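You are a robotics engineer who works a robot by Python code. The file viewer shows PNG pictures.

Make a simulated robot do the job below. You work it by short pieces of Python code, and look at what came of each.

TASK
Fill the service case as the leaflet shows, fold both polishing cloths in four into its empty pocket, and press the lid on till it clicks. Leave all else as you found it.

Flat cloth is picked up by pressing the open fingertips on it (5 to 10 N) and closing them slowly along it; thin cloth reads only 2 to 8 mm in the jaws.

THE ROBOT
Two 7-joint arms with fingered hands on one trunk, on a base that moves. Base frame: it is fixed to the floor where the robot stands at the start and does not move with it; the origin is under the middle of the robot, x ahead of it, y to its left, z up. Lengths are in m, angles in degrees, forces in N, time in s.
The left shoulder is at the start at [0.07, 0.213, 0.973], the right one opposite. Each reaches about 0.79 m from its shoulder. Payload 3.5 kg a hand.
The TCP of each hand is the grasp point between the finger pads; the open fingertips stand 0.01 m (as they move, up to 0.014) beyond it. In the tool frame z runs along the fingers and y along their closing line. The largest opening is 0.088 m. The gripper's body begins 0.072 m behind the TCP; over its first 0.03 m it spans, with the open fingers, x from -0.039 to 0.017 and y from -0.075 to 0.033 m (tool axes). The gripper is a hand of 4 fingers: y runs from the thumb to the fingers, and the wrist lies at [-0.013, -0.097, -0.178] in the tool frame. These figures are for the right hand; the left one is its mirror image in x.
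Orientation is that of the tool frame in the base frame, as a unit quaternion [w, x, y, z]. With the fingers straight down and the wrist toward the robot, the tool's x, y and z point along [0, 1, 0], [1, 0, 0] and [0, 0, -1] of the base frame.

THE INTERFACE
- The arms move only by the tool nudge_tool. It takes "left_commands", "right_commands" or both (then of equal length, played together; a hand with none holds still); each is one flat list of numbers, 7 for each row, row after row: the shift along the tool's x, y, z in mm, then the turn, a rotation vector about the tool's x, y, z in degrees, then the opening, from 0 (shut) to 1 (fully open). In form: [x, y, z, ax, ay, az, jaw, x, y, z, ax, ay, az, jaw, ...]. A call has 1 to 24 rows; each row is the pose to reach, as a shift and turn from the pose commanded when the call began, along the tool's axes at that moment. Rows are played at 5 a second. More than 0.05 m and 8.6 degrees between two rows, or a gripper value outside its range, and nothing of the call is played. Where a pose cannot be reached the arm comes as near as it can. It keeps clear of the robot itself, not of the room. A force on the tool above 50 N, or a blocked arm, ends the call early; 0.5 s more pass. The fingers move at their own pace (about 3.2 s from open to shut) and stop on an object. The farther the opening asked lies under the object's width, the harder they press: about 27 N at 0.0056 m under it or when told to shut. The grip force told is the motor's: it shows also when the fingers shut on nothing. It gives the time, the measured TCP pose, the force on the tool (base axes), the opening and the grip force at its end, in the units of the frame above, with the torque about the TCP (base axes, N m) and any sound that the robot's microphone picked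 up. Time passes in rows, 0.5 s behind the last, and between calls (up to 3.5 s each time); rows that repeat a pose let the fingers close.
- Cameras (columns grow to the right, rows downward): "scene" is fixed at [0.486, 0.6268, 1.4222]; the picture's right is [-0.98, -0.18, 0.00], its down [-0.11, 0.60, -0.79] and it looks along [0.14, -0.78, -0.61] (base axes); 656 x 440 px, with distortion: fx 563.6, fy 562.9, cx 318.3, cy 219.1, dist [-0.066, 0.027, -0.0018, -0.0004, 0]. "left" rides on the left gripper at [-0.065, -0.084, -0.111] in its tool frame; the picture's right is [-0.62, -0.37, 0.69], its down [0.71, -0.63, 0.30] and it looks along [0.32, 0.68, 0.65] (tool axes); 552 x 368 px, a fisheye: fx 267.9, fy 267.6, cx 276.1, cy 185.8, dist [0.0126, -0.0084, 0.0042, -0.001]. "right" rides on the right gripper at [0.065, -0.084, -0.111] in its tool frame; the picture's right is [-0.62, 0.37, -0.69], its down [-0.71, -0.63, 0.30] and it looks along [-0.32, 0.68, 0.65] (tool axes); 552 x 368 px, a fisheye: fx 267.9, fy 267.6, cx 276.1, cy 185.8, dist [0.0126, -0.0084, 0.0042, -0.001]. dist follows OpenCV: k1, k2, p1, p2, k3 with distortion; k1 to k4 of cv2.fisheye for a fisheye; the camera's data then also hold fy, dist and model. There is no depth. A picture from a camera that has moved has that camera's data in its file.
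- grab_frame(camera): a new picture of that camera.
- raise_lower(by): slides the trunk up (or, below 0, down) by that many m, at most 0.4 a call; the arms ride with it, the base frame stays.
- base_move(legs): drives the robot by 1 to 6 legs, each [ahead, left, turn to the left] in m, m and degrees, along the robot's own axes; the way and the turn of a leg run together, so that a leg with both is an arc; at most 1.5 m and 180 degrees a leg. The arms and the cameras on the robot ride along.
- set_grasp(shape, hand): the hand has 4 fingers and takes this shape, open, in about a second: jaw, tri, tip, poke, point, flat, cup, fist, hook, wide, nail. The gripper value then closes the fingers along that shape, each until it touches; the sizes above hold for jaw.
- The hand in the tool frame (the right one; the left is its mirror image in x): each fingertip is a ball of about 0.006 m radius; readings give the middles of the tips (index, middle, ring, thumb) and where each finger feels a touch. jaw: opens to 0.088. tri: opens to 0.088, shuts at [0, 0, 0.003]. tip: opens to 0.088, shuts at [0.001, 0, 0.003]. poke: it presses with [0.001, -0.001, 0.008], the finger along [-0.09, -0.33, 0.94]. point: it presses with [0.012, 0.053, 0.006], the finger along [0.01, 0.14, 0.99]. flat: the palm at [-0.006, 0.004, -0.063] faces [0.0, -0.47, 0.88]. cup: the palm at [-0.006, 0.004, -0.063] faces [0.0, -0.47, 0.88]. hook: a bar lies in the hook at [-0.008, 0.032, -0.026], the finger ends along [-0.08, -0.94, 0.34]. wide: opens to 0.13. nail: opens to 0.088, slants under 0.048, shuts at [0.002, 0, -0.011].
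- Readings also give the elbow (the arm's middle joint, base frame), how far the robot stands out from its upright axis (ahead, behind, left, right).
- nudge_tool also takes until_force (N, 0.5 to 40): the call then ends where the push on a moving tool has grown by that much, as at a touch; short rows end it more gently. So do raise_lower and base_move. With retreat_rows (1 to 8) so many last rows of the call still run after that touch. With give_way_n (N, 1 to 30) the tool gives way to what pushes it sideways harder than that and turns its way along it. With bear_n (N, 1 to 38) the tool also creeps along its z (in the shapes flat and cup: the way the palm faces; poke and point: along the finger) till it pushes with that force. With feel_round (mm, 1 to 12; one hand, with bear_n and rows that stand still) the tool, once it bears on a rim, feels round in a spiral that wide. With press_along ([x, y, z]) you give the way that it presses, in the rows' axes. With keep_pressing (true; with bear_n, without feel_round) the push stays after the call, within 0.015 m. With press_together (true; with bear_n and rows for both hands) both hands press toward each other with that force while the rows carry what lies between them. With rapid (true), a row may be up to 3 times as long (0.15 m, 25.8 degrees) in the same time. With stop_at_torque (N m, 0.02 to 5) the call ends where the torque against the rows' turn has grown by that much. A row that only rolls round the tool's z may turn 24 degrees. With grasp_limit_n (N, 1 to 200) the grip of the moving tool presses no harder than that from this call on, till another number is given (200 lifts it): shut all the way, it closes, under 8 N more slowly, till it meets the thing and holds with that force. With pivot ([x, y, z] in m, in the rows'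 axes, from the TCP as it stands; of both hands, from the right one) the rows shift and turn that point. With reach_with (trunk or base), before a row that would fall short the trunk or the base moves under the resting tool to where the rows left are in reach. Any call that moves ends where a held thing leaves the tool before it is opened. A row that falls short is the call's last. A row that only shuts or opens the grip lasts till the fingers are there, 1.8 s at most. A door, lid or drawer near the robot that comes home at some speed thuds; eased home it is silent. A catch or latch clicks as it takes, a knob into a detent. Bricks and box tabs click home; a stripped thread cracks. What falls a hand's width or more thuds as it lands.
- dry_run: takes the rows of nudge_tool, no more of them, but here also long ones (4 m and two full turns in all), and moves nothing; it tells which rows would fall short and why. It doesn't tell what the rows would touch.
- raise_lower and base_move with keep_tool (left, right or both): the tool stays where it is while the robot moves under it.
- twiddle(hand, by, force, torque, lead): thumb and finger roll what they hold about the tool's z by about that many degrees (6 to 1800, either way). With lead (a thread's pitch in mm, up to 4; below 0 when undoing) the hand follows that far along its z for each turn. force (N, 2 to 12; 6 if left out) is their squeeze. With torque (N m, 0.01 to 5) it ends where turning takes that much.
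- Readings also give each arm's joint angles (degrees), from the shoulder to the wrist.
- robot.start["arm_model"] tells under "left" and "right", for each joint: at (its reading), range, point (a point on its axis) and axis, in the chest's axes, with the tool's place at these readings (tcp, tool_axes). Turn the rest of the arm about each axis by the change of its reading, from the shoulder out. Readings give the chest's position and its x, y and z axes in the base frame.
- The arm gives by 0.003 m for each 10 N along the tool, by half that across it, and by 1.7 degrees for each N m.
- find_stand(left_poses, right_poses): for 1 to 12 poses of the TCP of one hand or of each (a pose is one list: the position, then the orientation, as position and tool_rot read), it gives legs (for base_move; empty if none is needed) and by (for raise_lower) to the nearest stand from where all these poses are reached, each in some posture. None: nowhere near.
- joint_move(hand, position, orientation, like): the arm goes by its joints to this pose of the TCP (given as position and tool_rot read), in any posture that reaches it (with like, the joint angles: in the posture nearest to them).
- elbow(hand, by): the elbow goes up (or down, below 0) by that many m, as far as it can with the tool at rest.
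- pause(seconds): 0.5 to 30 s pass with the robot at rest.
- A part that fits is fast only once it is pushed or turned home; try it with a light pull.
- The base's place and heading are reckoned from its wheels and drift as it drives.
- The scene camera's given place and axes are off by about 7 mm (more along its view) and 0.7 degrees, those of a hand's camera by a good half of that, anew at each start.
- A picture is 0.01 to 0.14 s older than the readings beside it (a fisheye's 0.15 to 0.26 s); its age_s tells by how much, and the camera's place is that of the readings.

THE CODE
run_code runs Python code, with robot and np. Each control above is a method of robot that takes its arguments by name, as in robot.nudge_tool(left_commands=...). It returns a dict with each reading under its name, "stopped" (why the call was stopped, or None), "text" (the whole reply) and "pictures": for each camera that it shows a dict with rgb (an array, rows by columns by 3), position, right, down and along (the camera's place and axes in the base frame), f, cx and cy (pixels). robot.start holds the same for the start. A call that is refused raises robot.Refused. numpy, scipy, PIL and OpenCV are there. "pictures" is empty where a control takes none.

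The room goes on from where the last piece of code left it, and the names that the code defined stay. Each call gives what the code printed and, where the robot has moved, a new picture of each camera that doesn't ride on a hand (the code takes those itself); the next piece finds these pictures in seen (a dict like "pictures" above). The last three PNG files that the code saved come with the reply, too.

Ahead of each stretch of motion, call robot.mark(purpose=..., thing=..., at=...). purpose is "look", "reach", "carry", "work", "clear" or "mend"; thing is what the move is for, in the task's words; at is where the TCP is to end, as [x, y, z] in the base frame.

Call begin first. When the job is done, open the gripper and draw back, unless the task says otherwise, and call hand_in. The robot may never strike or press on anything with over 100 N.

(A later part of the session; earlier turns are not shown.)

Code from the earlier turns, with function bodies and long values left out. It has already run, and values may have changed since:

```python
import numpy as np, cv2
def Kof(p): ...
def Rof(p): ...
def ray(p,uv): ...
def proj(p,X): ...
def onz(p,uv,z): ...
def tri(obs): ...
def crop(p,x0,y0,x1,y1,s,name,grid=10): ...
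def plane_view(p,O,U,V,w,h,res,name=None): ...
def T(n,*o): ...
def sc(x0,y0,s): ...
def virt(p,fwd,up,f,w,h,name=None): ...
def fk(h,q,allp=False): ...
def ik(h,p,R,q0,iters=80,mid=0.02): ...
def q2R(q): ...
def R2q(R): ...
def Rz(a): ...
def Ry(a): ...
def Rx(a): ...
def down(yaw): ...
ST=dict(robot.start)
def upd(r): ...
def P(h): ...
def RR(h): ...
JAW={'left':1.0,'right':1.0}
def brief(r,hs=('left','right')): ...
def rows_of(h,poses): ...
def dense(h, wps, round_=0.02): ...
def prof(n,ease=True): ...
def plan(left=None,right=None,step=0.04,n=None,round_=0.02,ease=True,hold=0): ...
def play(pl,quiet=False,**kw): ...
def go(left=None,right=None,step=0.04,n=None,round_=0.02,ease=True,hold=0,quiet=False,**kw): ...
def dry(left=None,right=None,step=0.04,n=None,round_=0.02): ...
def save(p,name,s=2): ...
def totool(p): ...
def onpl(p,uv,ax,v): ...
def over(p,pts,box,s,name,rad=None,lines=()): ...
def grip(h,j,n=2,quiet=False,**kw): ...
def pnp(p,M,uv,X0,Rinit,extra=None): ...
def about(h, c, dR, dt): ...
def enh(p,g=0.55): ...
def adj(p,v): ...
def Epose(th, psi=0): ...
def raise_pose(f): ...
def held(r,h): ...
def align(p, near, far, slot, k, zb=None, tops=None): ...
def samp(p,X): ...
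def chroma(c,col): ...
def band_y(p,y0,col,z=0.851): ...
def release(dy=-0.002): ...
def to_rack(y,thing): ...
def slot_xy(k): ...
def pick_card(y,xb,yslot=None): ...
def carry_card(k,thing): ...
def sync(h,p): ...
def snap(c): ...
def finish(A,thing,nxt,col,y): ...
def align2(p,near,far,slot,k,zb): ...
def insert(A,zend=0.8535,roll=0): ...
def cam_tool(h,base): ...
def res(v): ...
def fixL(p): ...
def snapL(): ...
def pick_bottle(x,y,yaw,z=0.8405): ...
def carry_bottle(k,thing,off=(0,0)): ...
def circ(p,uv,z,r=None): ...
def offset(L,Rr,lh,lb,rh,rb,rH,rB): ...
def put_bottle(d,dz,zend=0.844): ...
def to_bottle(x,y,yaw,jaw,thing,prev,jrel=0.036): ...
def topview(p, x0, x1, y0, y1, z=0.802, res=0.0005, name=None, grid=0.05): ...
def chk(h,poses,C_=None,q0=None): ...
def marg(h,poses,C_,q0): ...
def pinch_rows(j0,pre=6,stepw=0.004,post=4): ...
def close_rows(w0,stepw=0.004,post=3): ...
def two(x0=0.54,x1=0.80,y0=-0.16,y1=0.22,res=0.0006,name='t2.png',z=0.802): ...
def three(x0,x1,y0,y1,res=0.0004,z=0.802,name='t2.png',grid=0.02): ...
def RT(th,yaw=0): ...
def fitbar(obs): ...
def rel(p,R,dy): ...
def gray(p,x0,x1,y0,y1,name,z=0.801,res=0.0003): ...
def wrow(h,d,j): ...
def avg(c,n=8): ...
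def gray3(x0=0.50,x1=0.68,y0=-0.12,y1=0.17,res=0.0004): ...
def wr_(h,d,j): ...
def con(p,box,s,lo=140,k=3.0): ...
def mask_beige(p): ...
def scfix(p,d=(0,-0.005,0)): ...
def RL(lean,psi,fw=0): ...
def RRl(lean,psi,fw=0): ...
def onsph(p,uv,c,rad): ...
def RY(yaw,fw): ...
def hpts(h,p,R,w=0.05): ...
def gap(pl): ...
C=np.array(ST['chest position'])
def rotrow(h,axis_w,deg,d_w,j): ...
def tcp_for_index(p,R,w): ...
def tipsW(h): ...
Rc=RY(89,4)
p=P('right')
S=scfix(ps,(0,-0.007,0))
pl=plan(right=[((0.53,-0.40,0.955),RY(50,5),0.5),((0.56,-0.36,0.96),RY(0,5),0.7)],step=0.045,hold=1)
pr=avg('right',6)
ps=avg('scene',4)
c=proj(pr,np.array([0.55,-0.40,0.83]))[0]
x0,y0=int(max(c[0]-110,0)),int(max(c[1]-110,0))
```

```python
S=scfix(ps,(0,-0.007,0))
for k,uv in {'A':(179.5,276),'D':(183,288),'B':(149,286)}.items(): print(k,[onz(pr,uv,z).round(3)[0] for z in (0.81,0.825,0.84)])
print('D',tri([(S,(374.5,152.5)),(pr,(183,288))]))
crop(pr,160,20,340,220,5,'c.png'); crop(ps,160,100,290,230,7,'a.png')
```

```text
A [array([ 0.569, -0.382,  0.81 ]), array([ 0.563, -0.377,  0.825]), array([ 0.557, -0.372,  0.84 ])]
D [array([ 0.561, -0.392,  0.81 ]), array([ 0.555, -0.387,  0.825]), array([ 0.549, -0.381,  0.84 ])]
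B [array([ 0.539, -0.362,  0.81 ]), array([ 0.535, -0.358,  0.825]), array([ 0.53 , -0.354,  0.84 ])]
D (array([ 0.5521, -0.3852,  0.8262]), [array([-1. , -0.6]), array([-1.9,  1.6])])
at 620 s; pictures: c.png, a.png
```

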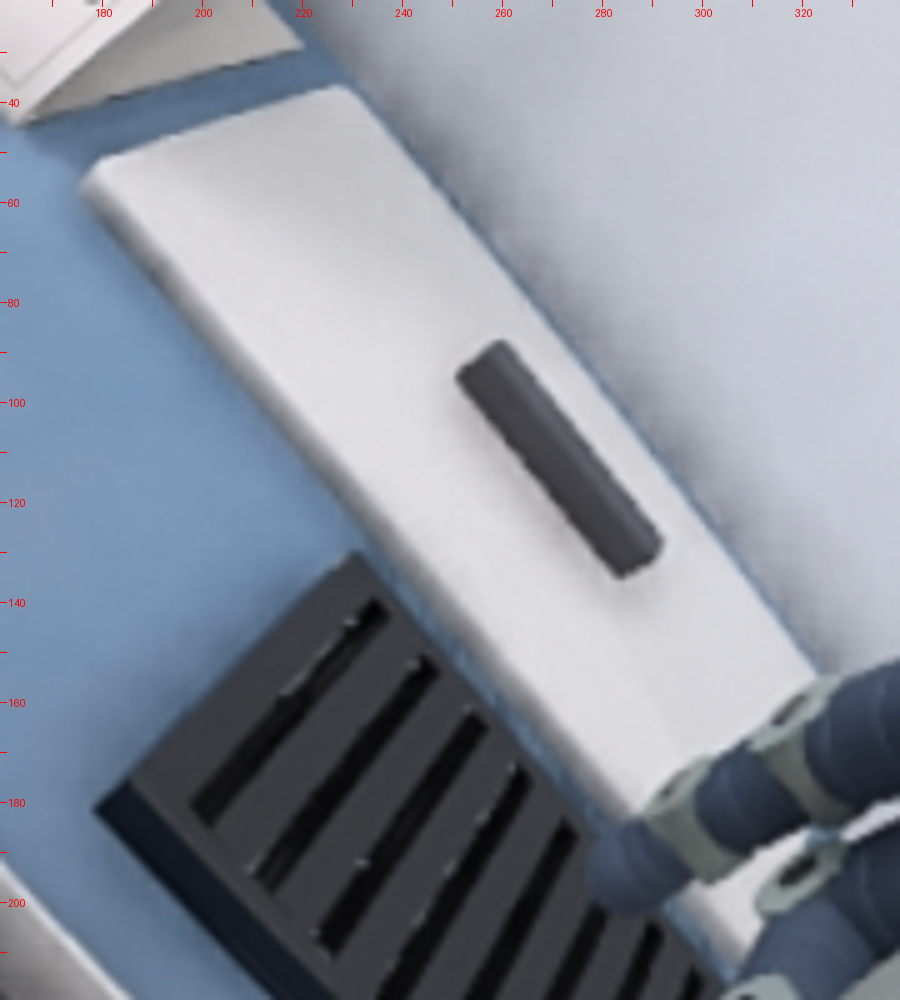

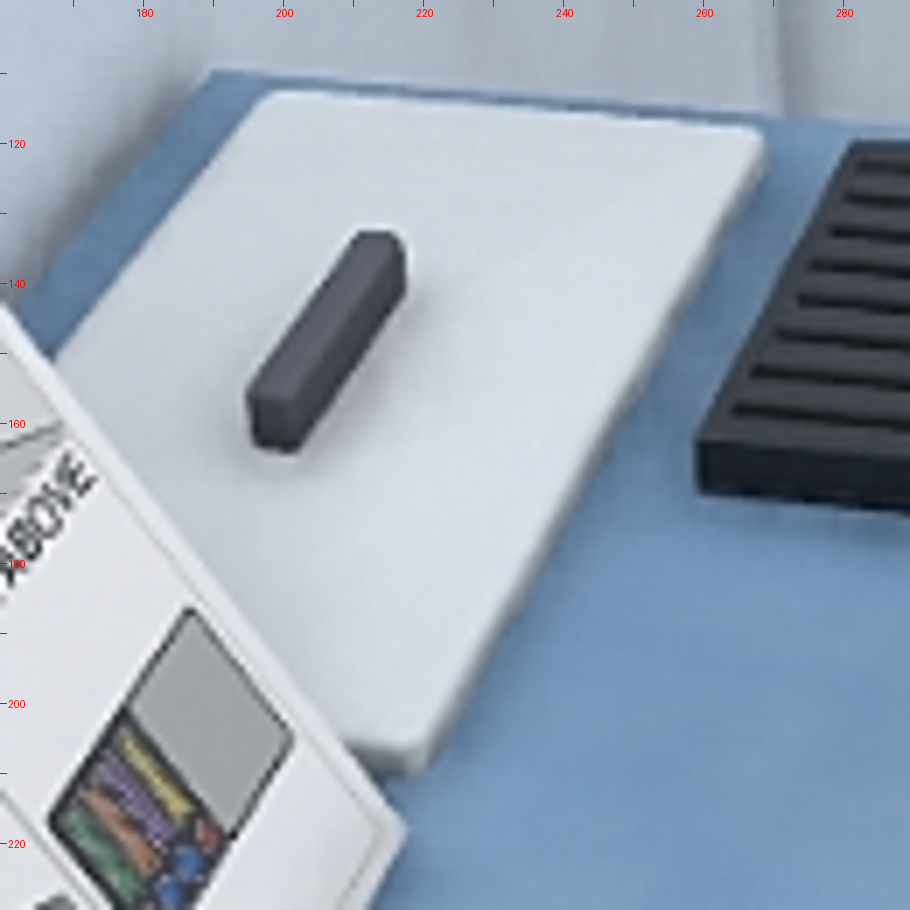

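```python
for z in (0.811,):
    nl=onz(S,(219,206),z)[0]; nr=onz(S,(268.7,118),z)[0]; fr=onz(S,(197,112.3),z)[0]; print(nl.round(4),nr.round(4),fr.round(4),np.linalg.norm(nl-nr),np.linalg.norm(nr-fr))
    print(onz(pr,(178.5,52),z).round(4),onz(pr,(228.5,36.5),z).round(4))
print('handle L top',tri([(S,(198,156)),(pr,(260,88.5))]),'R top',tri([(S,(213.5,133)),(pr,(291,127.5))]))
for uv in [(364,108),(441.5,114.5),(335.5,195.5),(433,206)]: print(onz(S,uv,0.86).round(4))
print(ST['stands out'],ST['robot x, y, heading'],C)
for bx,by,cz in [(0.19,-0.15,1.14),(0.20,-0.12,1.14),(0.20,-0.12,1.08)]:
  for fw in (0,8,15):
    C2=np.array([bx+0.007,by,cz])
    print(bx,by,cz,fw,'pick',marg('right',[((0.75,-0.336,0.92),RY(0,fw)),((0.895,-0.336,0.88),RY(0,fw)),((0.895,-0.336,0.82),RY(0,fw))],C2,[120,15,20,100,10,10,-20]),
      'place',[marg('right',[((0.6,-0.34,0.93),RY(0,fw)),((0.508,-0.341,0.90),RY(0,fw)),((0.508,-0.341,0.87),RY(0,fw))],C2-np.array([d,0,0]),[130,15,20,110,10,20,-20])[0] for d in (0,0.06,0.12)])
```

```text
[ 0.8134 -0.1679  0.811 ] [ 0.8088 -0.5205  0.811 ] [ 0.9839 -0.5195  0.811 ] 0.3525873241748719 0.1750935463058133
[[ 0.8193 -0.1683  0.811 ]] [[ 0.9933 -0.1699  0.811 ]]
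handle L top (array([ 0.8999, -0.2995,  0.8338]), [array([-0.6, -1.5]), array([-1.7,  0.6])]) R top (array([ 0.8972, -0.3909,  0.8359]), [array([-0.3, -1. ]), array([-1.2,  0.3])])
[[ 0.5878 -0.5125  0.86  ]]
[[ 0.4187 -0.5125  0.86  ]]
[[ 0.5983 -0.1701  0.86  ]]
[[ 0.4312 -0.169   0.86  ]]
[0.52, 0.26, 0.57, 0.45] [0.0817, 0.0147, -0.7] [0.0897 0.0133 1.1388]
0.19 -0.15 1.14 0 pick (np.float64(34.2), (2, 1), 11) place [np.float64(-181.2), np.float64(-48.3), np.float64(8.5)]
0.19 -0.15 1.14 8 pick (np.float64(31.0), (0, 3), 16) place [np.float64(-200.1), np.float64(-85.7), np.float64(4.1)]
0.19 -0.15 1.14 15 pick (np.float64(26.9), (0, 3), 18) place [np.float64(-432.5), np.float64(-176.6), np.float64(1.3)]
0.2 -0.12 1.14 0 pick (np.float64(33.9), (0, 3), 16) place [np.float64(-197.6), np.float64(-65.2), np.float64(6.4)]
0.2 -0.12 1.14 8 pick (np.float64(28.3), (0, 3), 20) place [np.float64(-267.1), np.float64(-103.3), np.float64(2.1)]
0.2 -0.12 1.14 15 pick (np.float64(24.3), (0, 3), 22) place [np.float64(-350.6), np.float64(-126.0), np.float64(-12.2)]
0.2 -0.12 1.08 0 pick (np.float64(29.7), (0, 0), 18) place [np.float64(-182.8), np.float64(-76.3), np.float64(4.9)]
0.2 -0.12 1.08 8 pick (np.float64(27.6), (0, 3), 23) place [np.float64(-232.6), np.float64(-124.9), np.float64(-11.2)]
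0.2 -0.12 1.08 15 pick (np.float64(22.9), (0, 3), 26) place [np.float64(-244.8), np.float64(-172.1), np.float64(-43.6)]
at 620 s; pictures: none, as the robot has not moved
```

```python
robot.mark(purpose='reach',thing='lid',at=[0.89,-0.342,0.885])
r=upd(robot.set_grasp(shape='jaw',hand='right')); JAW['right']=1.0
r=upd(robot.base_move(legs=[[0.105,-0.118,0]])); brief(r,('left','right')); C=np.array(ST['chest position']); print(C,ST['robot x, y, heading'])
Rl=down(-0.6)
pl=plan(right=[((0.80,-0.38,0.93),Rl,0.7),((0.888,-0.342,0.885),Rl,0.55)],step=0.04,hold=1)
m=marg('right',[(p,R) for p,R,_ in pl['right']]+[((0.90,-0.342,0.822),Rl)],C,ST['right_joint angles']); print(m)
if m[0]>5 and not r['stopped']:
    r=play(pl)
pr=snap('right'); ps=snap('scene'); pr=avg('right',6); ps=avg('scene',4); save(pr,'b.png')
```

```text
t 622.5 stopped: None
left [0.6008 0.2521 0.9799] ypr [-25.3 -10.1  -0. ] F [-0.1, 0.0, 0.1] T [-0.01, 0.01, 0.0] w 0.044 g 0.1 q [149.7, 103.0, 54.8, 127.9, 69.7, 1.6, -87.2]
right [ 0.6628 -0.4774  0.9602] ypr [ 0.2 -5.   0. ] F [0.4, -0.3, 0.8] T [0.01, 0.09, 0.02] w 0.0833 g 0.1 q [160.4, 32.6, -20.0, 121.0, -3.9, 7.1, -38.5]
[ 0.1899 -0.1041  1.1386] [0.1895, -0.106, -0.3]
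(np.float64(22.7), (0, 0), 6)
t 625.1 stopped: None
right [ 0.888  -0.3409  0.8849] ypr [-0.6  0.1 -0.1] F [0.2, -0.2, 0.9] T [0.0, 0.08, 0.01] w 0.0462 g 0.1 q [111.9, 8.1, 8.9, 60.2, 6.9, -14.6, -11.7]
   right joints allow a turn about the tool's z of : [60.0, -40.0]
right frame diff 8.614076283868934
scene frame diff 1.1505901237989653
at 625 s; pictures: scene, b.png
```

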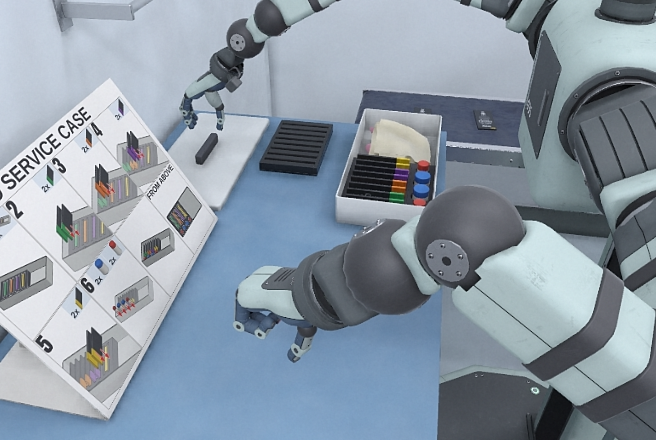

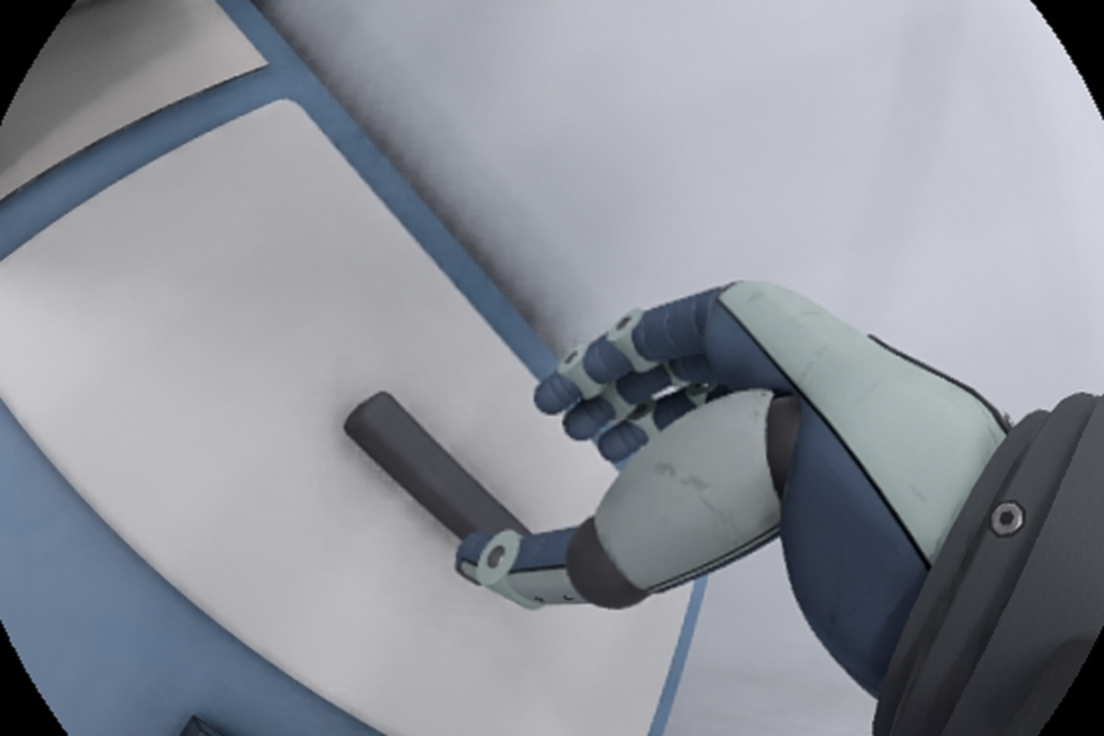

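```python
from scipy.ndimage import map_coordinates
def edge_pts(p,A,B,nrm,half=0.012,n=30,feat=None):
    img=p['rgb'].astype(float); f=(img[...,2]-img[...,0]) if feat is None else feat(img)
    A=np.array(A,float);B=np.array(B,float);nrm=np.array(nrm,float); out=[]
    s=np.linspace(-half,half,121)
    for t in np.linspace(0,1,n):
        X=A+(B-A)*t+s[:,None]*nrm; uv=proj(p,X)
        if uv[:,0].min()<1 or uv[:,1].min()<1 or uv[:,0].max()>img.shape[1]-2 or uv[:,1].max()>img.shape[0]-2: continue
        v=map_coordinates(f,[uv[:,1],uv[:,0]],order=1); g=np.gradient(np.convolve(np.pad(v,4,'edge'),np.ones(9)/9,'valid'))
        k=g.argmax(); lo,hi=max(k-12,0),min(k+13,len(s)); wgt=np.clip(g[lo:hi]-0.3*g[k],0,None)
        out.append(np.r_[A+(B-A)*t+nrm*(wgt@s[lo:hi]/wgt.sum()),g[k]])
    return np.array(out)
def fitl(E,ax,ref):
    # ax=0: x as a function of y
    a,b=(E[:,1],E[:,0]) if ax==0 else (E[:,0],E[:,1]); m=np.ones(len(a),bool)
    for _ in range(3):
        c=np.polyfit(a[m]-ref,b[m],1); res=b-np.polyval(c,a-ref); m=np.abs(res)<max(2.5*np.median(np.abs(res)),0.0003)
    return round(c[1],4),round(float(np.degrees(np.arctan(c[0]))*(-1 if ax==0 else 1)),2),int(m.sum()),round(float(res[m].std()),5)
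for z in (0.811,):
    print('far',fitl(edge_pts(pr,(0.99,-0.19,z),(0.988,-0.35,z),(1,0,0)),0,-0.345))
    print('near',fitl(edge_pts(pr,(0.813,-0.215,z),(0.812,-0.39,z),(-1,0,0)),0,-0.345))
    print('left',fitl(edge_pts(pr,(0.86,-0.168,z),(0.975,-0.168,z),(0,1,0),half=0.009),1,0.9))
    print('right',fitl(edge_pts(pr,(0.91,-0.52,z),(0.965,-0.52,z),(0,-1,0),half=0.012),1,0.9))
print(pr['position']); crop(pr,155,180,285,300,7,'c.png')
topview(pr,0.79,1.01,-0.55,-0.14,z=0.811,res=0.0004,name='a.png',grid=0.02)
```

```text
far (np.float64(0.9851), -0.78, 27, 0.00011)
near (np.float64(0.8068), -0.65, 25, 5e-05)
left (np.float64(-0.173), -0.61, 30, 8e-05)
right (np.float64(-0.5296), -0.54, 26, 0.00012)
[ 0.805  -0.275   0.9958]
at 625 s; pictures: c.png, a.png
```

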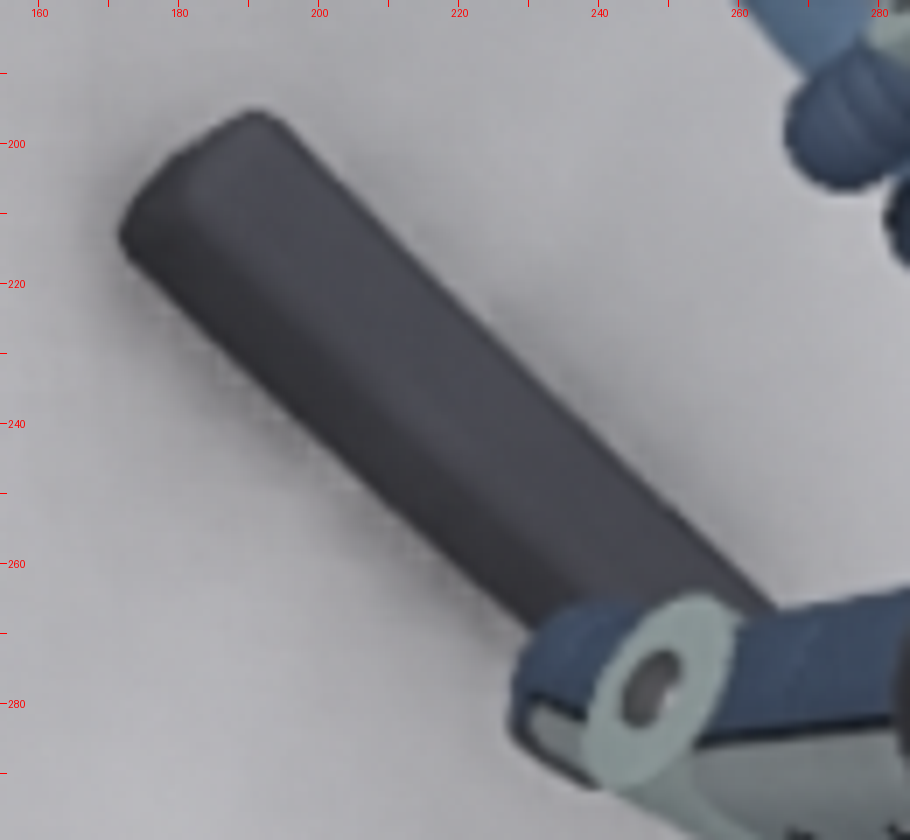

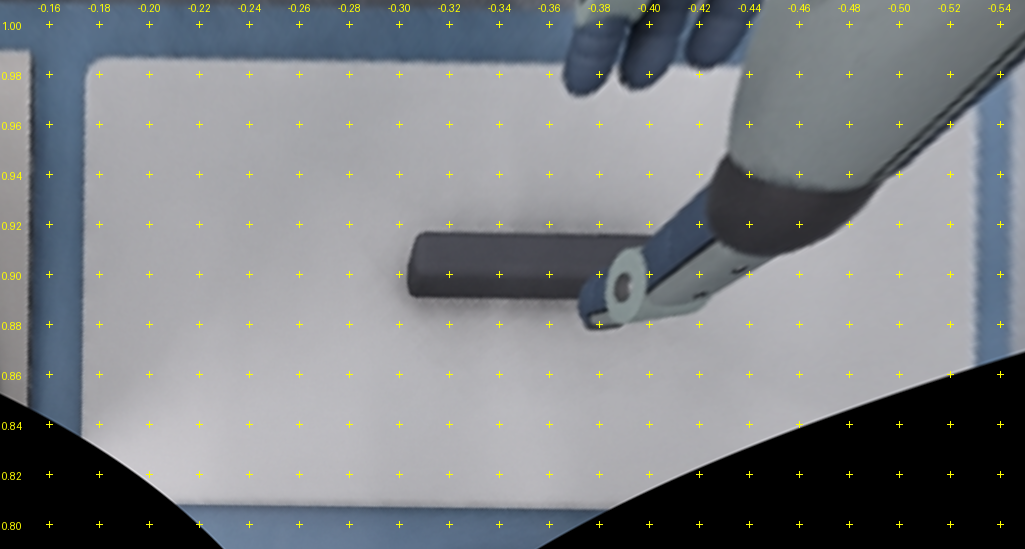

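```python
Rl=down(-0.65); gl=np.array([0.896,-0.346,0.8262])
robot.mark(purpose='reach',thing='lid',at=list(map(float,gl)))
r=go(right=[(gl+np.array([0,0,0.035]),Rl,0.45),(gl,Rl,0.36)],step=0.016,round_=0.01,hold=1,grasp_limit_n=27)
r=grip('right',0.0,n=3,grasp_limit_n=27)
pr=snap('right'); pr=avg('right',6); save(pr,'b.png')
```

```text
t 626.8 stopped: None
right [ 0.8965 -0.3454  0.8261] ypr [-0.6  0.1 -0.1] F [0.1, -0.3, 0.7] T [0.01, 0.05, 0.02] w 0.0292 g 0.1 q [101.0, 7.7, 8.9, 50.1, 5.0, -13.9, -11.7]
   right joints allow a turn about the tool's z of : [40.0, -30.0]
t 628.4 stopped: None
right [ 0.8969 -0.3457  0.826 ] ypr [-0.5  0.1 -0.1] F [1.0, -1.4, 1.7] T [0.02, 0.02, 0.06] w 0.0081 g 27.1 q [101.0, 7.7, 8.9, 50.0, 4.9, -14.0, -11.8]
   left_mean force : [-0.01, 0.24, 0.17]
   right_mean force : [0.83, -0.51, 1.11]
   right_touch : [[0.0061, 0.0077, 0.0037], [-0.0092, 0.0069, 0.0023], [-0.0232, 0.0069, 0.0], [0.0016, -0.0092, 0.0019]]
   right joints allow a turn about the tool's z of : [40.0, -30.0]
[[[0.006, 0.01, 0.0035], [-0.0089, 0.0094, 0.0029], [-0.0229, 0.0092, 0.0004], [0.0014, -0.0125, 0.0027]]]
right frame diff 1.4344970856962822
at 628 s; pictures: scene, b.png
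```

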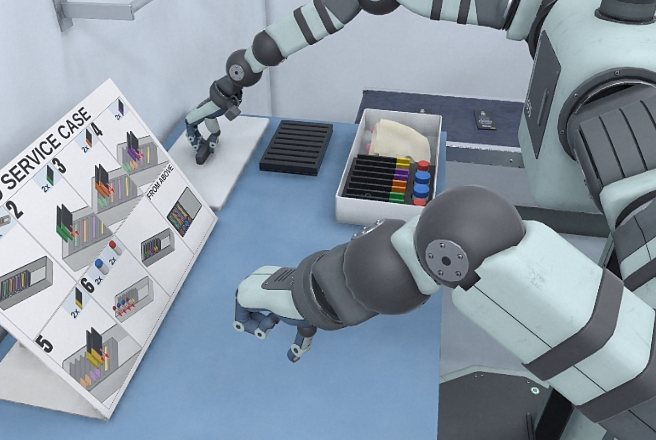

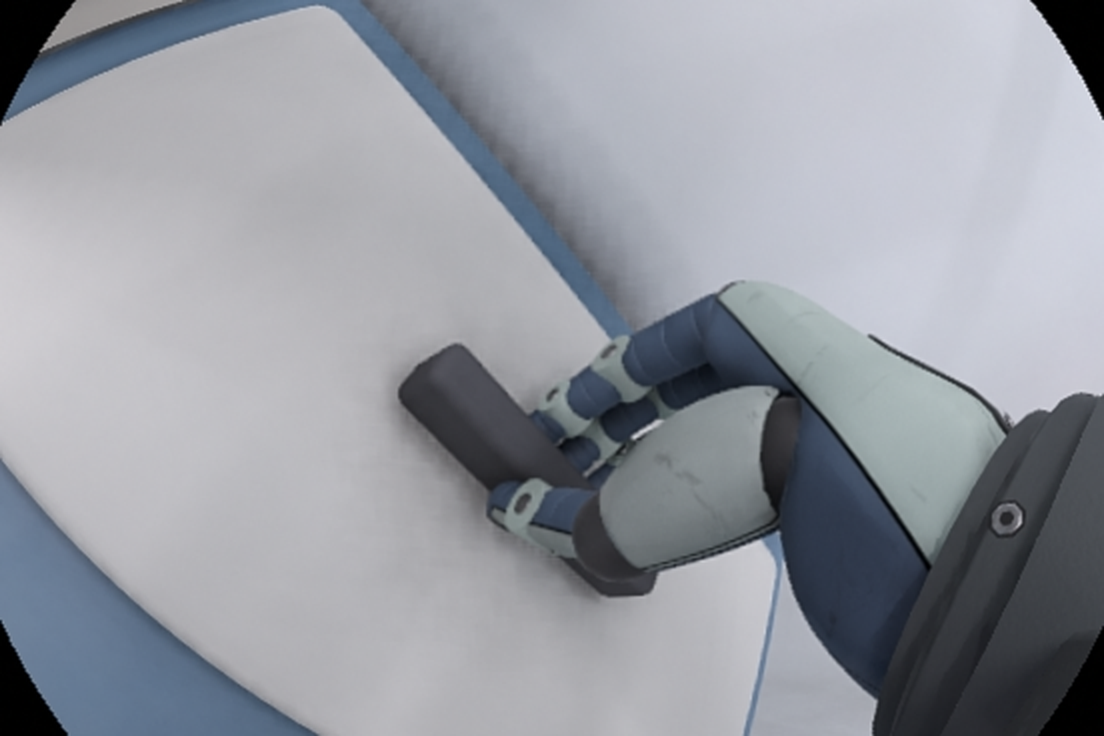

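```python
def lid_edges(p,cx,cy,z,yaw=0,feat=None):
    Rm=Rz(yaw); c=np.array([cx,cy,z]); W=lambda x,y: c+Rm@np.array([x,y,0]); hx,hy=0.0878,0.1763; o={}
    o['far']=fitl(edge_pts(p,W(hx,0.16),W(hx,0.0),Rm@[1,0,0],half=0.008,feat=feat),0,cy)
    o['near']=fitl(edge_pts(p,W(-hx,0.085),W(-hx,0.0),Rm@[-1,0,0],half=0.008,feat=feat),0,cy)
    o['left']=fitl(edge_pts(p,W(-0.0,hy),W(0.075,hy),Rm@[0,1,0],half=0.007,feat=feat),1,cx)
    o['right']=fitl(edge_pts(p,W(0.01,-hy),W(0.07,-hy),Rm@[0,-1,0],half=0.012,feat=feat),1,cx)
    return o
lidref=pr; lidP,lidR=P('right'),RR('right')
for z in (0.811,0.813): print(z,lid_edges(pr,0.896,-0.350,z,-0.65))
robot.mark(purpose='carry',thing='lid',at=[0.508,-0.342,0.89])
pl=plan(right=[((0.896,-0.346,0.88),Rl,0.0),((0.84,-0.346,0.925),Rl,0.0),((0.66,-0.344,0.925),down(-1.5),0.0)],step=0.028,round_=0.025,hold=1)
print(len(pl['right']),marg('right',[(p,R) for p,R,_ in pl['right']],C,ST['right_joint angles']))
r=play(pl); print(ST['right_fingertips'])
pr=snap('right'); ps=snap('scene'); pr=avg('right',6); ps=avg('scene',4); save(pr,'b.png')
```

```text
0.811 {'far': (np.float64(0.9844), -1.26, 28, 0.00013), 'near': (np.float64(0.8061), -0.8, 22, 4e-05), 'left': (np.float64(-0.1735), -0.84, 24, 0.00011), 'right': (np.float64(-0.5313), -0.11, 28, 0.00035)}
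0.813 {'far': (np.float64(0.9819), -1.13, 30, 0.00019), 'near': (np.float64(0.8061), -0.83, 22, 3e-05), 'left': (np.float64(-0.1752), -0.83, 21, 9e-05), 'right': (np.float64(-0.5274), 0.03, 27, 0.00028)}
14 (np.float64(17.5), (13, 3), 10)
t 631.3 stopped: None
right [ 0.6603 -0.3435  0.9246] ypr [-1.5 -0.1  0.2] F [0.0, -0.3, -1.5] T [0.03, 0.03, 0.01] w 0.007 g 26.6 q [147.9, 17.0, 3.3, 128.4, 9.9, 18.3, -10.7]
   right_touch : [[0.0078, 0.0062, 0.0043], [-0.0103, 0.0061, 0.0025], [-0.0219, 0.0057, 0.0001], [0.0006, -0.009, 0.0022]]
   right joints allow a turn about the tool's z of : [230.0, -210.0]
[[0.006, 0.01, 0.0035], [-0.0102, 0.0096, 0.003], [-0.0216, 0.0091, 0.0], [0.0014, -0.0125, 0.0027]]
right frame diff 7.968413607960512
scene frame diff 1.152584534368071
at 631 s; pictures: scene, b.png
```

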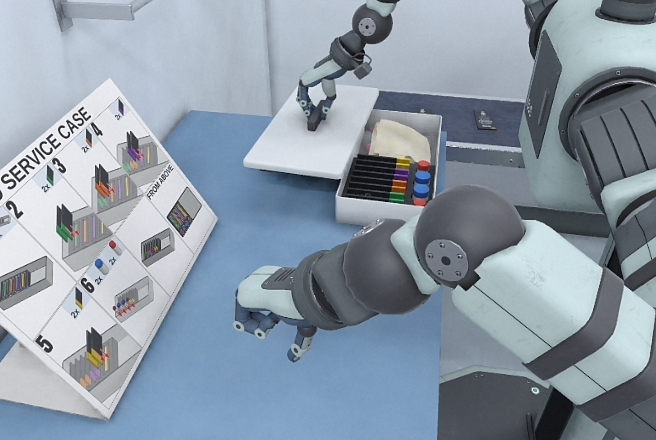

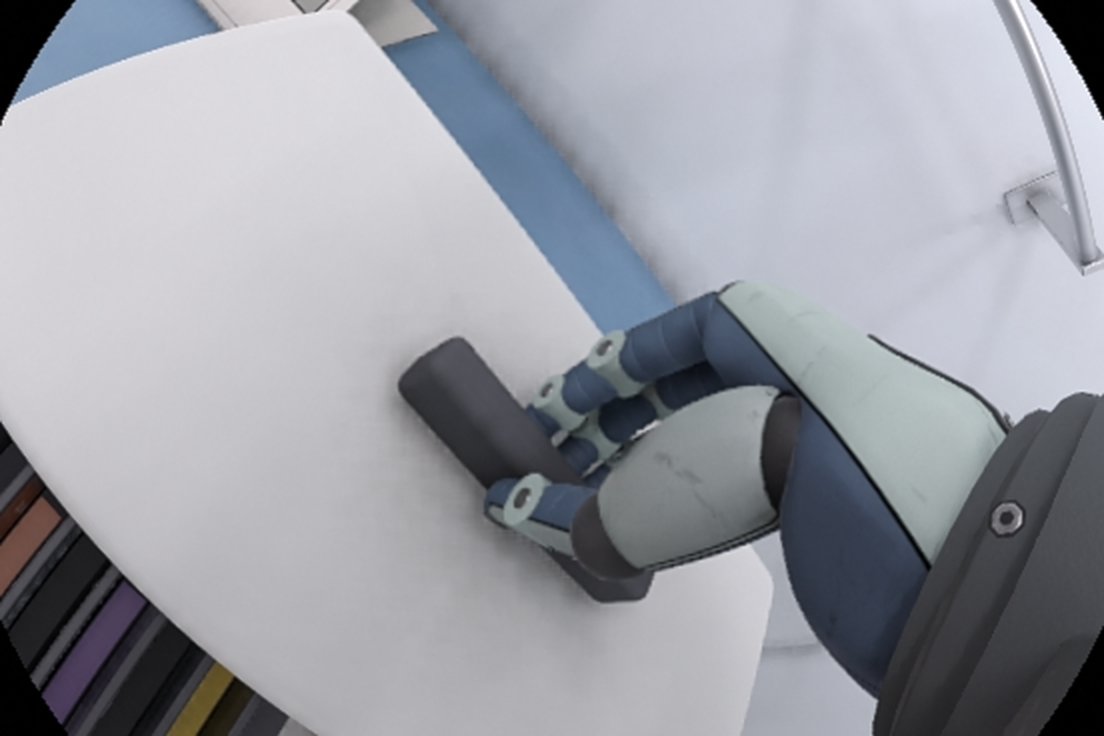

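```python
r=upd(robot.base_move(legs=[[-0.145,0.0,0]])); brief(r,('left','right')); C=np.array(ST['chest position']); print(C,ST['robot x, y, heading'])
pr=snap('right'); ps=snap('scene'); pl_=snap('left'); pr=avg('right',6); ps=avg('scene',8); pl_=avg('left',6); save(pr,'b.png'); save(pl_,'c.png'); crop(ps,315,60,465,245,6,'a.png')
```

```text
t 633.3 stopped: None
left [0.4588 0.2527 0.9797] ypr [-25.3 -10.1  -0.1] F [0.0, 0.3, 0.3] T [-0.03, 0.02, -0.02] w 0.044 g 0.1 q [149.7, 103.0, 54.7, 127.9, 69.6, 1.7, -87.2]
right [ 0.5167 -0.3436  0.9241] ypr [-1.5 -0.   0.3] F [0.2, -0.2, -1.6] T [0.04, 0.05, 0.0] w 0.0063 g 27.4 q [147.8, 17.0, 3.3, 128.2, 9.9, 18.1, -10.7]
   right_touch : [[0.0054, 0.0071, 0.0044], [-0.0093, 0.0058, 0.0026], [-0.0232, 0.0056, -0.0003], [0.0003, -0.0089, 0.0026]]
[ 0.0467 -0.1023  1.1386] [0.0437, -0.1025, -0.4]
right frame diff 19.12222845778198
scene frame diff 1.1483716740576497
left frame diff 2.2025162124553663
at 633 s; pictures: scene, b.png, c.png, a.png
```

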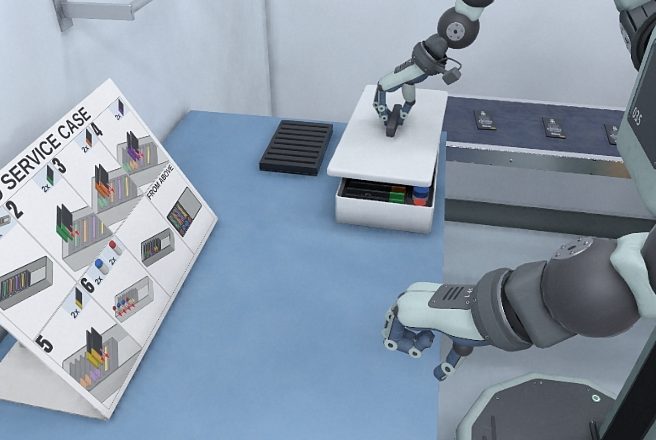

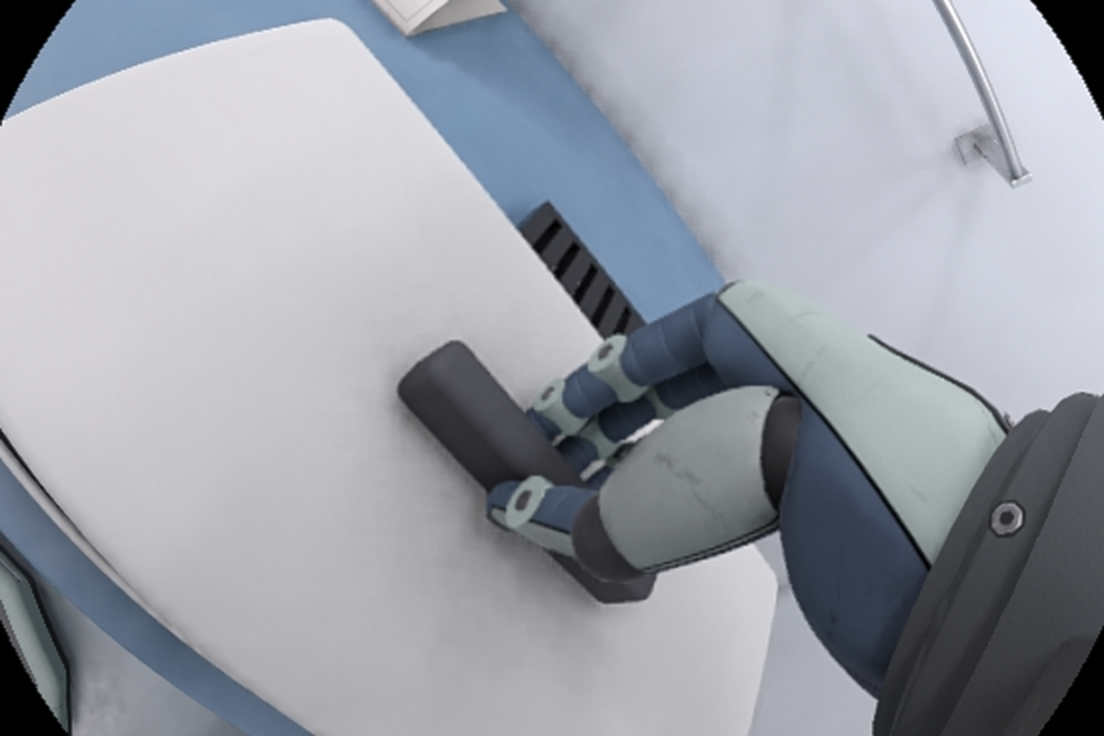

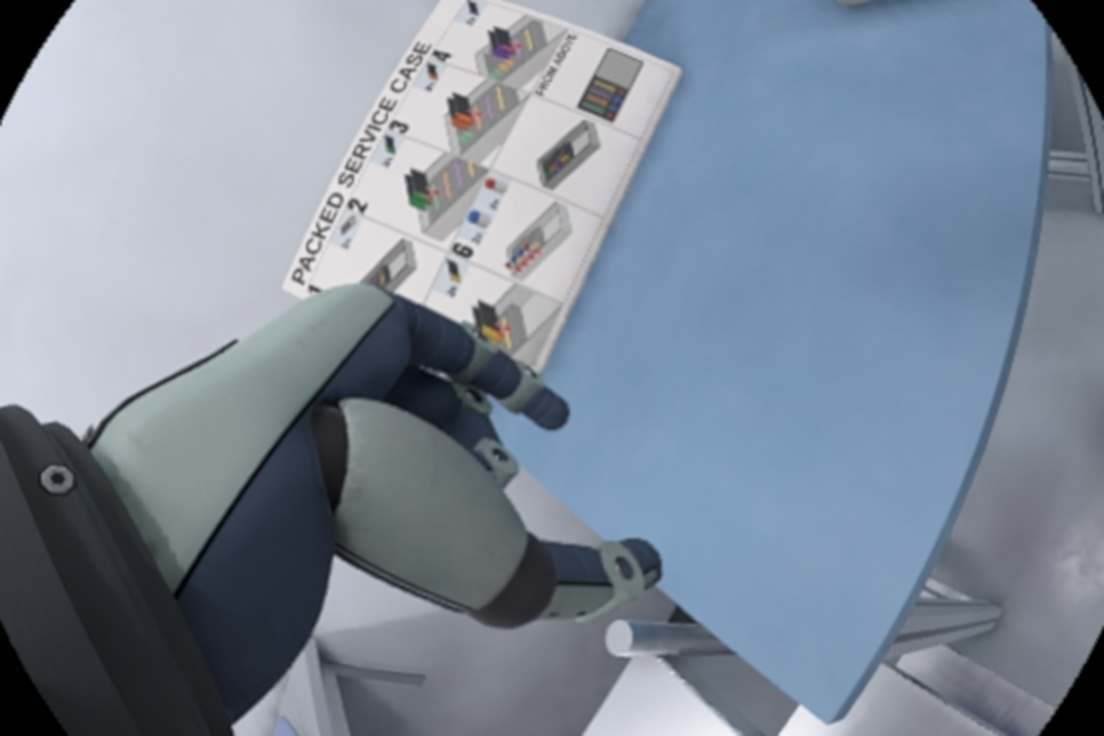

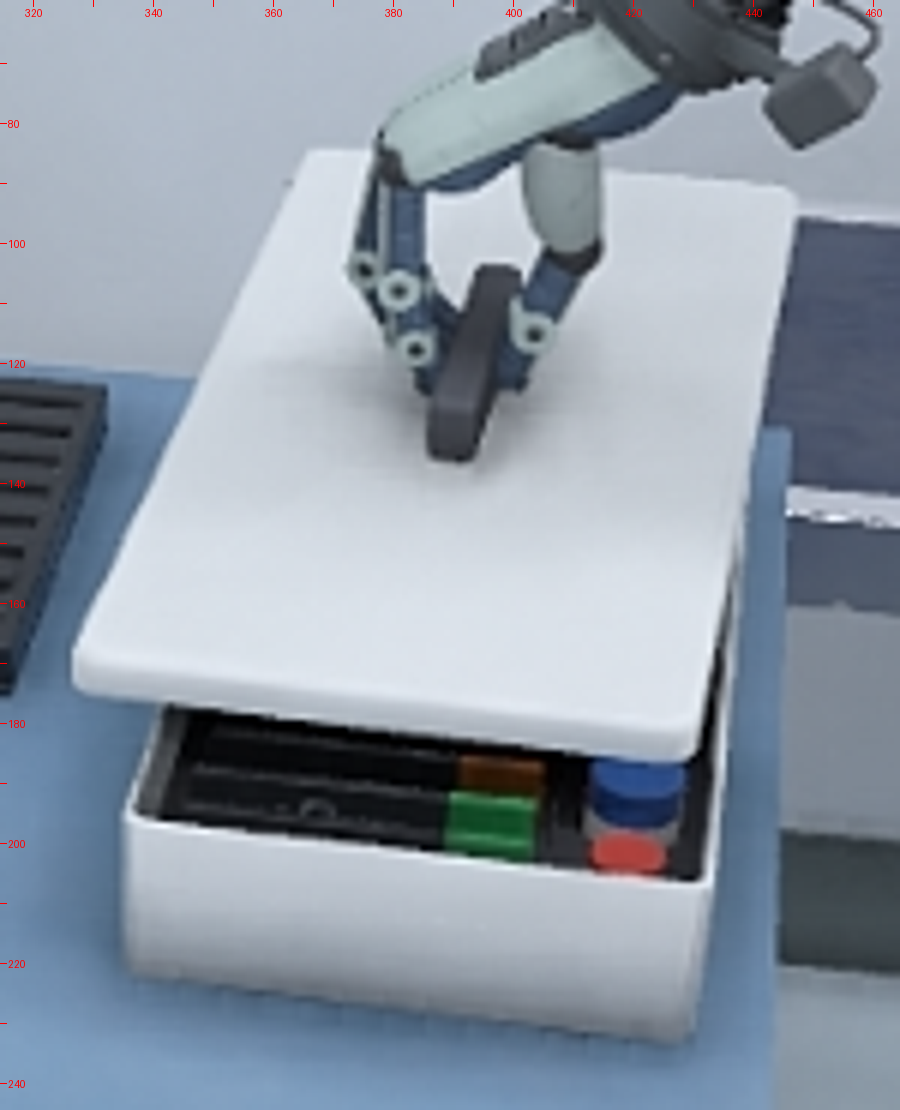

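```python
from scipy.optimize import least_squares
def find_edges(p,A,B,nrm,half,n=24,mode='max'):
    img=p['rgb'].astype(float); A=np.array(A,float);B=np.array(B,float);nrm=np.array(nrm,float); out=[]
    s=np.linspace(-half,half,81)
    for t in np.linspace(0,1,n):
        X=A+(B-A)*t+s[:,None]*nrm; uv=proj(p,X)
        if uv[:,0].min()<1 or uv[:,1].min()<1 or uv[:,0].max()>img.shape[1]-2 or uv[:,1].max()>img.shape[0]-2: continue
        v=np.stack([map_coordinates(img[...,c],[uv[:,1],uv[:,0]],order=3,prefilter=False) for c in range(3)],1)
        g=-np.gradient(v@np.array([1.0,0.6,0.0]))  # bright inside -> darker outside
        k=g.argmax()
        if k<3 or k>77: continue
        ppx=np.linalg.norm(uv[-1]-uv[0])/80; wdt=int(np.ceil(1.6/ppx)); lo,hi=max(k-wdt,0),min(k+wdt+1,81); wg=np.clip(g[lo:hi]-0.4*g[k],0,None)
        if g[k]/ppx<4: continue
        out.append(wg@uv[lo:hi]/wg.sum())
    return np.array(out)
def line_res(p,uv,A,B):
    # pixel-like distance of rays from the plane through camera and line
    o=np.array(p['position']); n_=np.cross(A-o,B-o); n_/=np.linalg.norm(n_)
    return ray(p,uv)@n_*p['f'] if np.isscalar(p['f']) else ray(p,uv)@n_*p['f'][0]
def lidlines(x,dims):
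    hx,hy,h=dims; R_=Rz(x[3])@Ry(x[4])@Rx(x[5]); c=np.array(x[:3]); W=lambda a,b,z=0: c+R_@np.array([a,b,z])
    return {'far':(W(hx,-hy),W(hx,hy),R_@[1,0,0]),'near':(W(-hx,-hy),W(-hx,hy),R_@[-1,0,0]),'left':(W(-hx,hy),W(hx,hy),R_@[0,1,0]),'right':(W(-hx,-hy),W(hx,-hy),R_@[0,-1,0]),'leftb':(W(-hx,hy,-h),W(hx,hy,-h),R_@[0,0,-1])}
def grab(p,x,dims,spec,half):
    Ls=lidlines(x,dims); o={}
    for k,(t0,t1) in spec:
        A,B,nr=Ls[k]; e=find_edges(p,A+(B-A)*t0,A+(B-A)*t1,nr,half)
        if len(e): o[k]=np.vstack([o[k],e]) if k in o else e
    return o
def resid(p,E,x,dims):
    Ls=lidlines(x,dims); return np.concatenate([line_res(p,e,Ls[k][0],Ls[k][1]) for k,e in E.items()])
def draw(p,E,box,s,name):
    from PIL import ImageDraw
    im=crop(p,*box,s,None); d=ImageDraw.Draw(im)
    for k,e in E.items():
        for u,v in e: X=(u-box[0]+.5)*s; Y=(v-box[1]+.5)*s; d.ellipse([X-1.5,Y-1.5,X+1.5,Y+1.5],fill=(255,0,0))
    im.save(name)
dims=(0.0875,0.1763,0.011)
specR=[('far',(0.56,0.95)),('near',(0.45,0.76)),('left',(0.42,0.88)),('right',(0.5,0.85))]
x0=np.array([0.895,-0.3505,0.813,-0.65,0,0]); E0=grab(lidref,x0,dims,specR,0.007)
f0=least_squares(lambda x:resid(lidref,E0,x,dims),x0,loss='soft_l1',f_scale=0.3,x_scale=[.001]*3+[.3]*3); print('ref',f0.x.round(4),np.std(f0.fun).round(2),{k:len(v) for k,v in E0.items()})
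x1=f0.x+np.r_[P('right')-lidP,-2,0,0]
for half in (0.014,0.006):
    E1=grab(pr,x1,dims,specR,half); f1=least_squares(lambda x:resid(pr,E1,x,dims),x1,loss='soft_l1',f_scale=0.3,x_scale=[.001]*3+[.3]*3); x1=f1.x
print('now',f1.x.round(4),np.std(f1.fun).round(2),{k:len(v) for k,v in E1.items()})
draw(pr,E1,(0,0,420,368),2,'b.png')
specS=[('far',(0.15,0.95)),('near',(0.08,0.5)),('leftb',(0.15,0.9)),('right',(0.08,0.4))]
xs=x1+np.array([0,0.007,0,0,0,0])
for half in (0.012,0.006):
    Es=grab(ps,xs,dims,specS,half); fs=least_squares(lambda x:np.r_[resid(ps,Es,x,dims),(x[4]-x1[4])*1,(x[5]-x1[5])*1],xs,loss='soft_l1',f_scale=0.3,x_scale=[.001]*3+[.3]*3); xs=fs.x
print('scene',xs.round(4),np.std(fs.fun).round(2),{k:len(v) for k,v in Es.items()})
draw(ps,Es,(315,70,465,215),6,'a.png')
```

```text
ref [ 0.8938 -0.3525  0.8132 -0.8021 -0.0304  0.2916] 0.1 {'far': 24, 'near': 15, 'left': 21, 'right': 24}
now [ 0.5117 -0.3517  0.9116 -4.0272  1.5482 -0.0262] 0.77 {'far': 24, 'near': 14, 'left': 24, 'right': 24}
scene [ 0.5139 -0.3312  0.9154 -4.7511  1.7268 -0.3238] 0.12 {'far': 24, 'near': 24, 'leftb': 24, 'right': 23}
at 633 s; pictures: b.png, a.png
```

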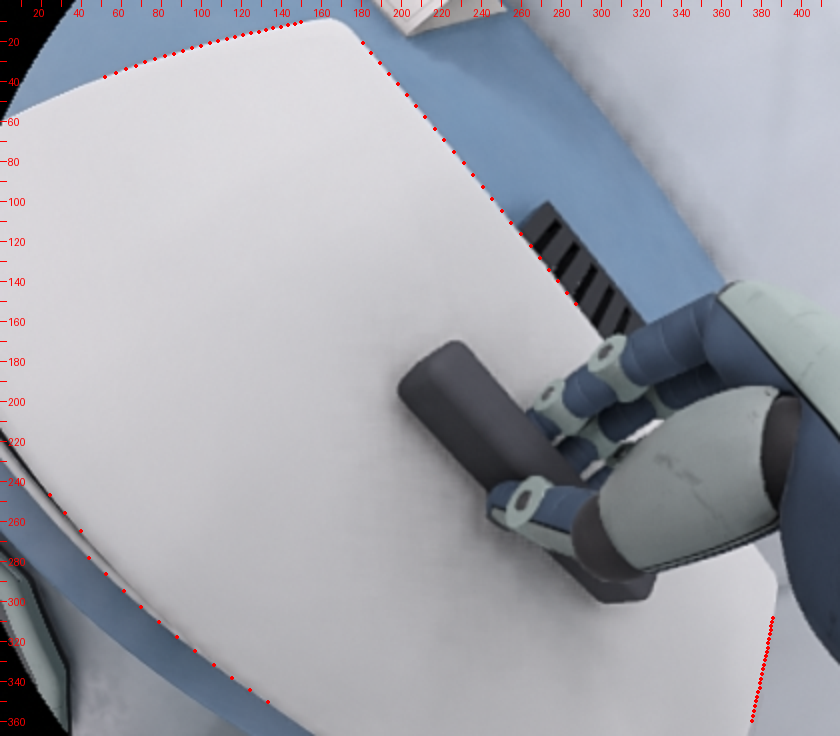

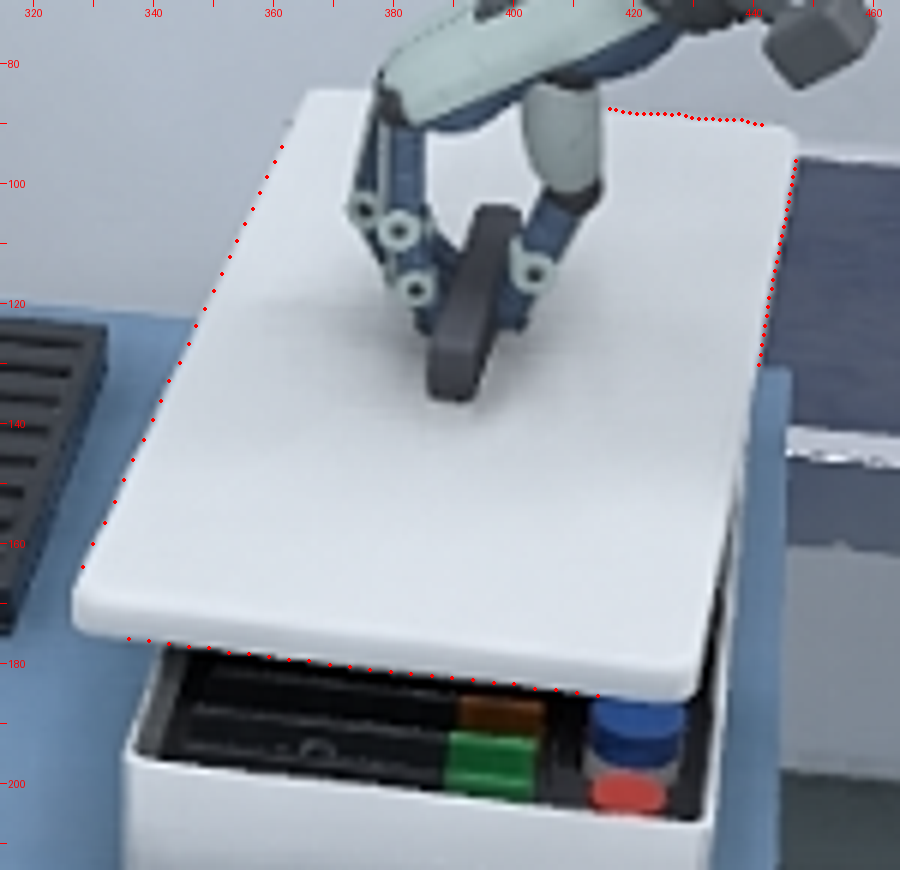

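```python
S0=scfix(S,(0,0.007,0)); print(np.array(S0['position'])-np.array(ps['position']))
# lid on the table in S0
specT=[('far',(0.06,0.42)),('near',(0.08,0.9)),('right',(0.1,0.9)),('leftb',(0.04,0.1))]
xt=np.array([0.899,-0.337,0.812,-0.65,0,0]); Et=grab(S0,xt,dims,specT,0.008)
def rt(x): 
    Ls=lidlines(x,dims); A,B,nr=Ls['near']; Ls['near']=(A-[0,0,dims[2]],B-[0,0,dims[2]],nr)
    return np.concatenate([line_res(S0,e,Ls[k][0],Ls[k][1]) for k,e in Et.items()])
draw(S0,Et,(155,100,285,225),6,'b.png')
# case rim
cd=[0.0845,0.172,0.059]; xc=np.array([0.509,-0.334,0.86,-1.8,0,0])
Ec=grab(S0,xc,cd,[('far',(0.22,0.93)),('near',(0.25,0.93)),('right',(0.12,0.88))],0.005)
Ls=lidlines(xc,cd); A,B,nr=Ls['left']; Ec['left']=find_edges(S0,A+(B-A)*0.3,A+(B-A)*0.9,-nr,0.008)
for k,e in Ec.items():
    X=onz(S0,e,0.86); print(k,fitl(X,0 if k in('far','near') else 1,-0.334 if k in('far','near') else 0.509))
for k,e in Et.items():
    X=onz(S0,e,0.812 if k in('far','right') else 0.801); print('lid',k,fitl(X,0 if k in('far','near') else 1,-0.337 if k in('far','near') else 0.9))
for k,e in Es.items():
    for z in (0.911,0.914):
        X=onz(ps,e,z if k!='leftb' else z-0.011); print('held',z,k,fitl(X,0 if k in('far','near') else 1,-0.334 if k in('far','near') else 0.512))
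draw(S0,Ec,(325,95,455,240),6,'a.png')
```

```text
[0. 0. 0.]
far (np.float64(0.5933), -2.03, 22, 0.00017)
near (np.float64(0.424), -1.92, 23, 0.00021)
right (np.float64(-0.5054), -1.55, 24, 0.00068)
left (np.float64(-0.1608), -1.34, 18, 0.00017)
lid far (np.float64(0.9837), -0.94, 23, 0.00014)
lid near (np.float64(0.814), -0.64, 23, 0.00024)
lid right (np.float64(-0.5122), 0.15, 24, 0.00048)
held 0.911 far (np.float64(0.602), -4.65, 23, 0.00016)
held 0.914 far (np.float64(0.6009), -4.65, 23, 0.00016)
held 0.911 near (np.float64(0.4261), -4.68, 21, 0.00014)
held 0.914 near (np.float64(0.4259), -4.68, 21, 0.00014)
held 0.911 leftb (np.float64(-0.16), -2.09, 24, 0.00038)
held 0.914 leftb (np.float64(-0.1555), -2.09, 24, 0.00038)
held 0.911 right (np.float64(-0.5198), -1.45, 23, 0.0008)
held 0.914 right (np.float64(-0.513), -1.45, 23, 0.00079)
at 633 s; pictures: b.png, a.png
```

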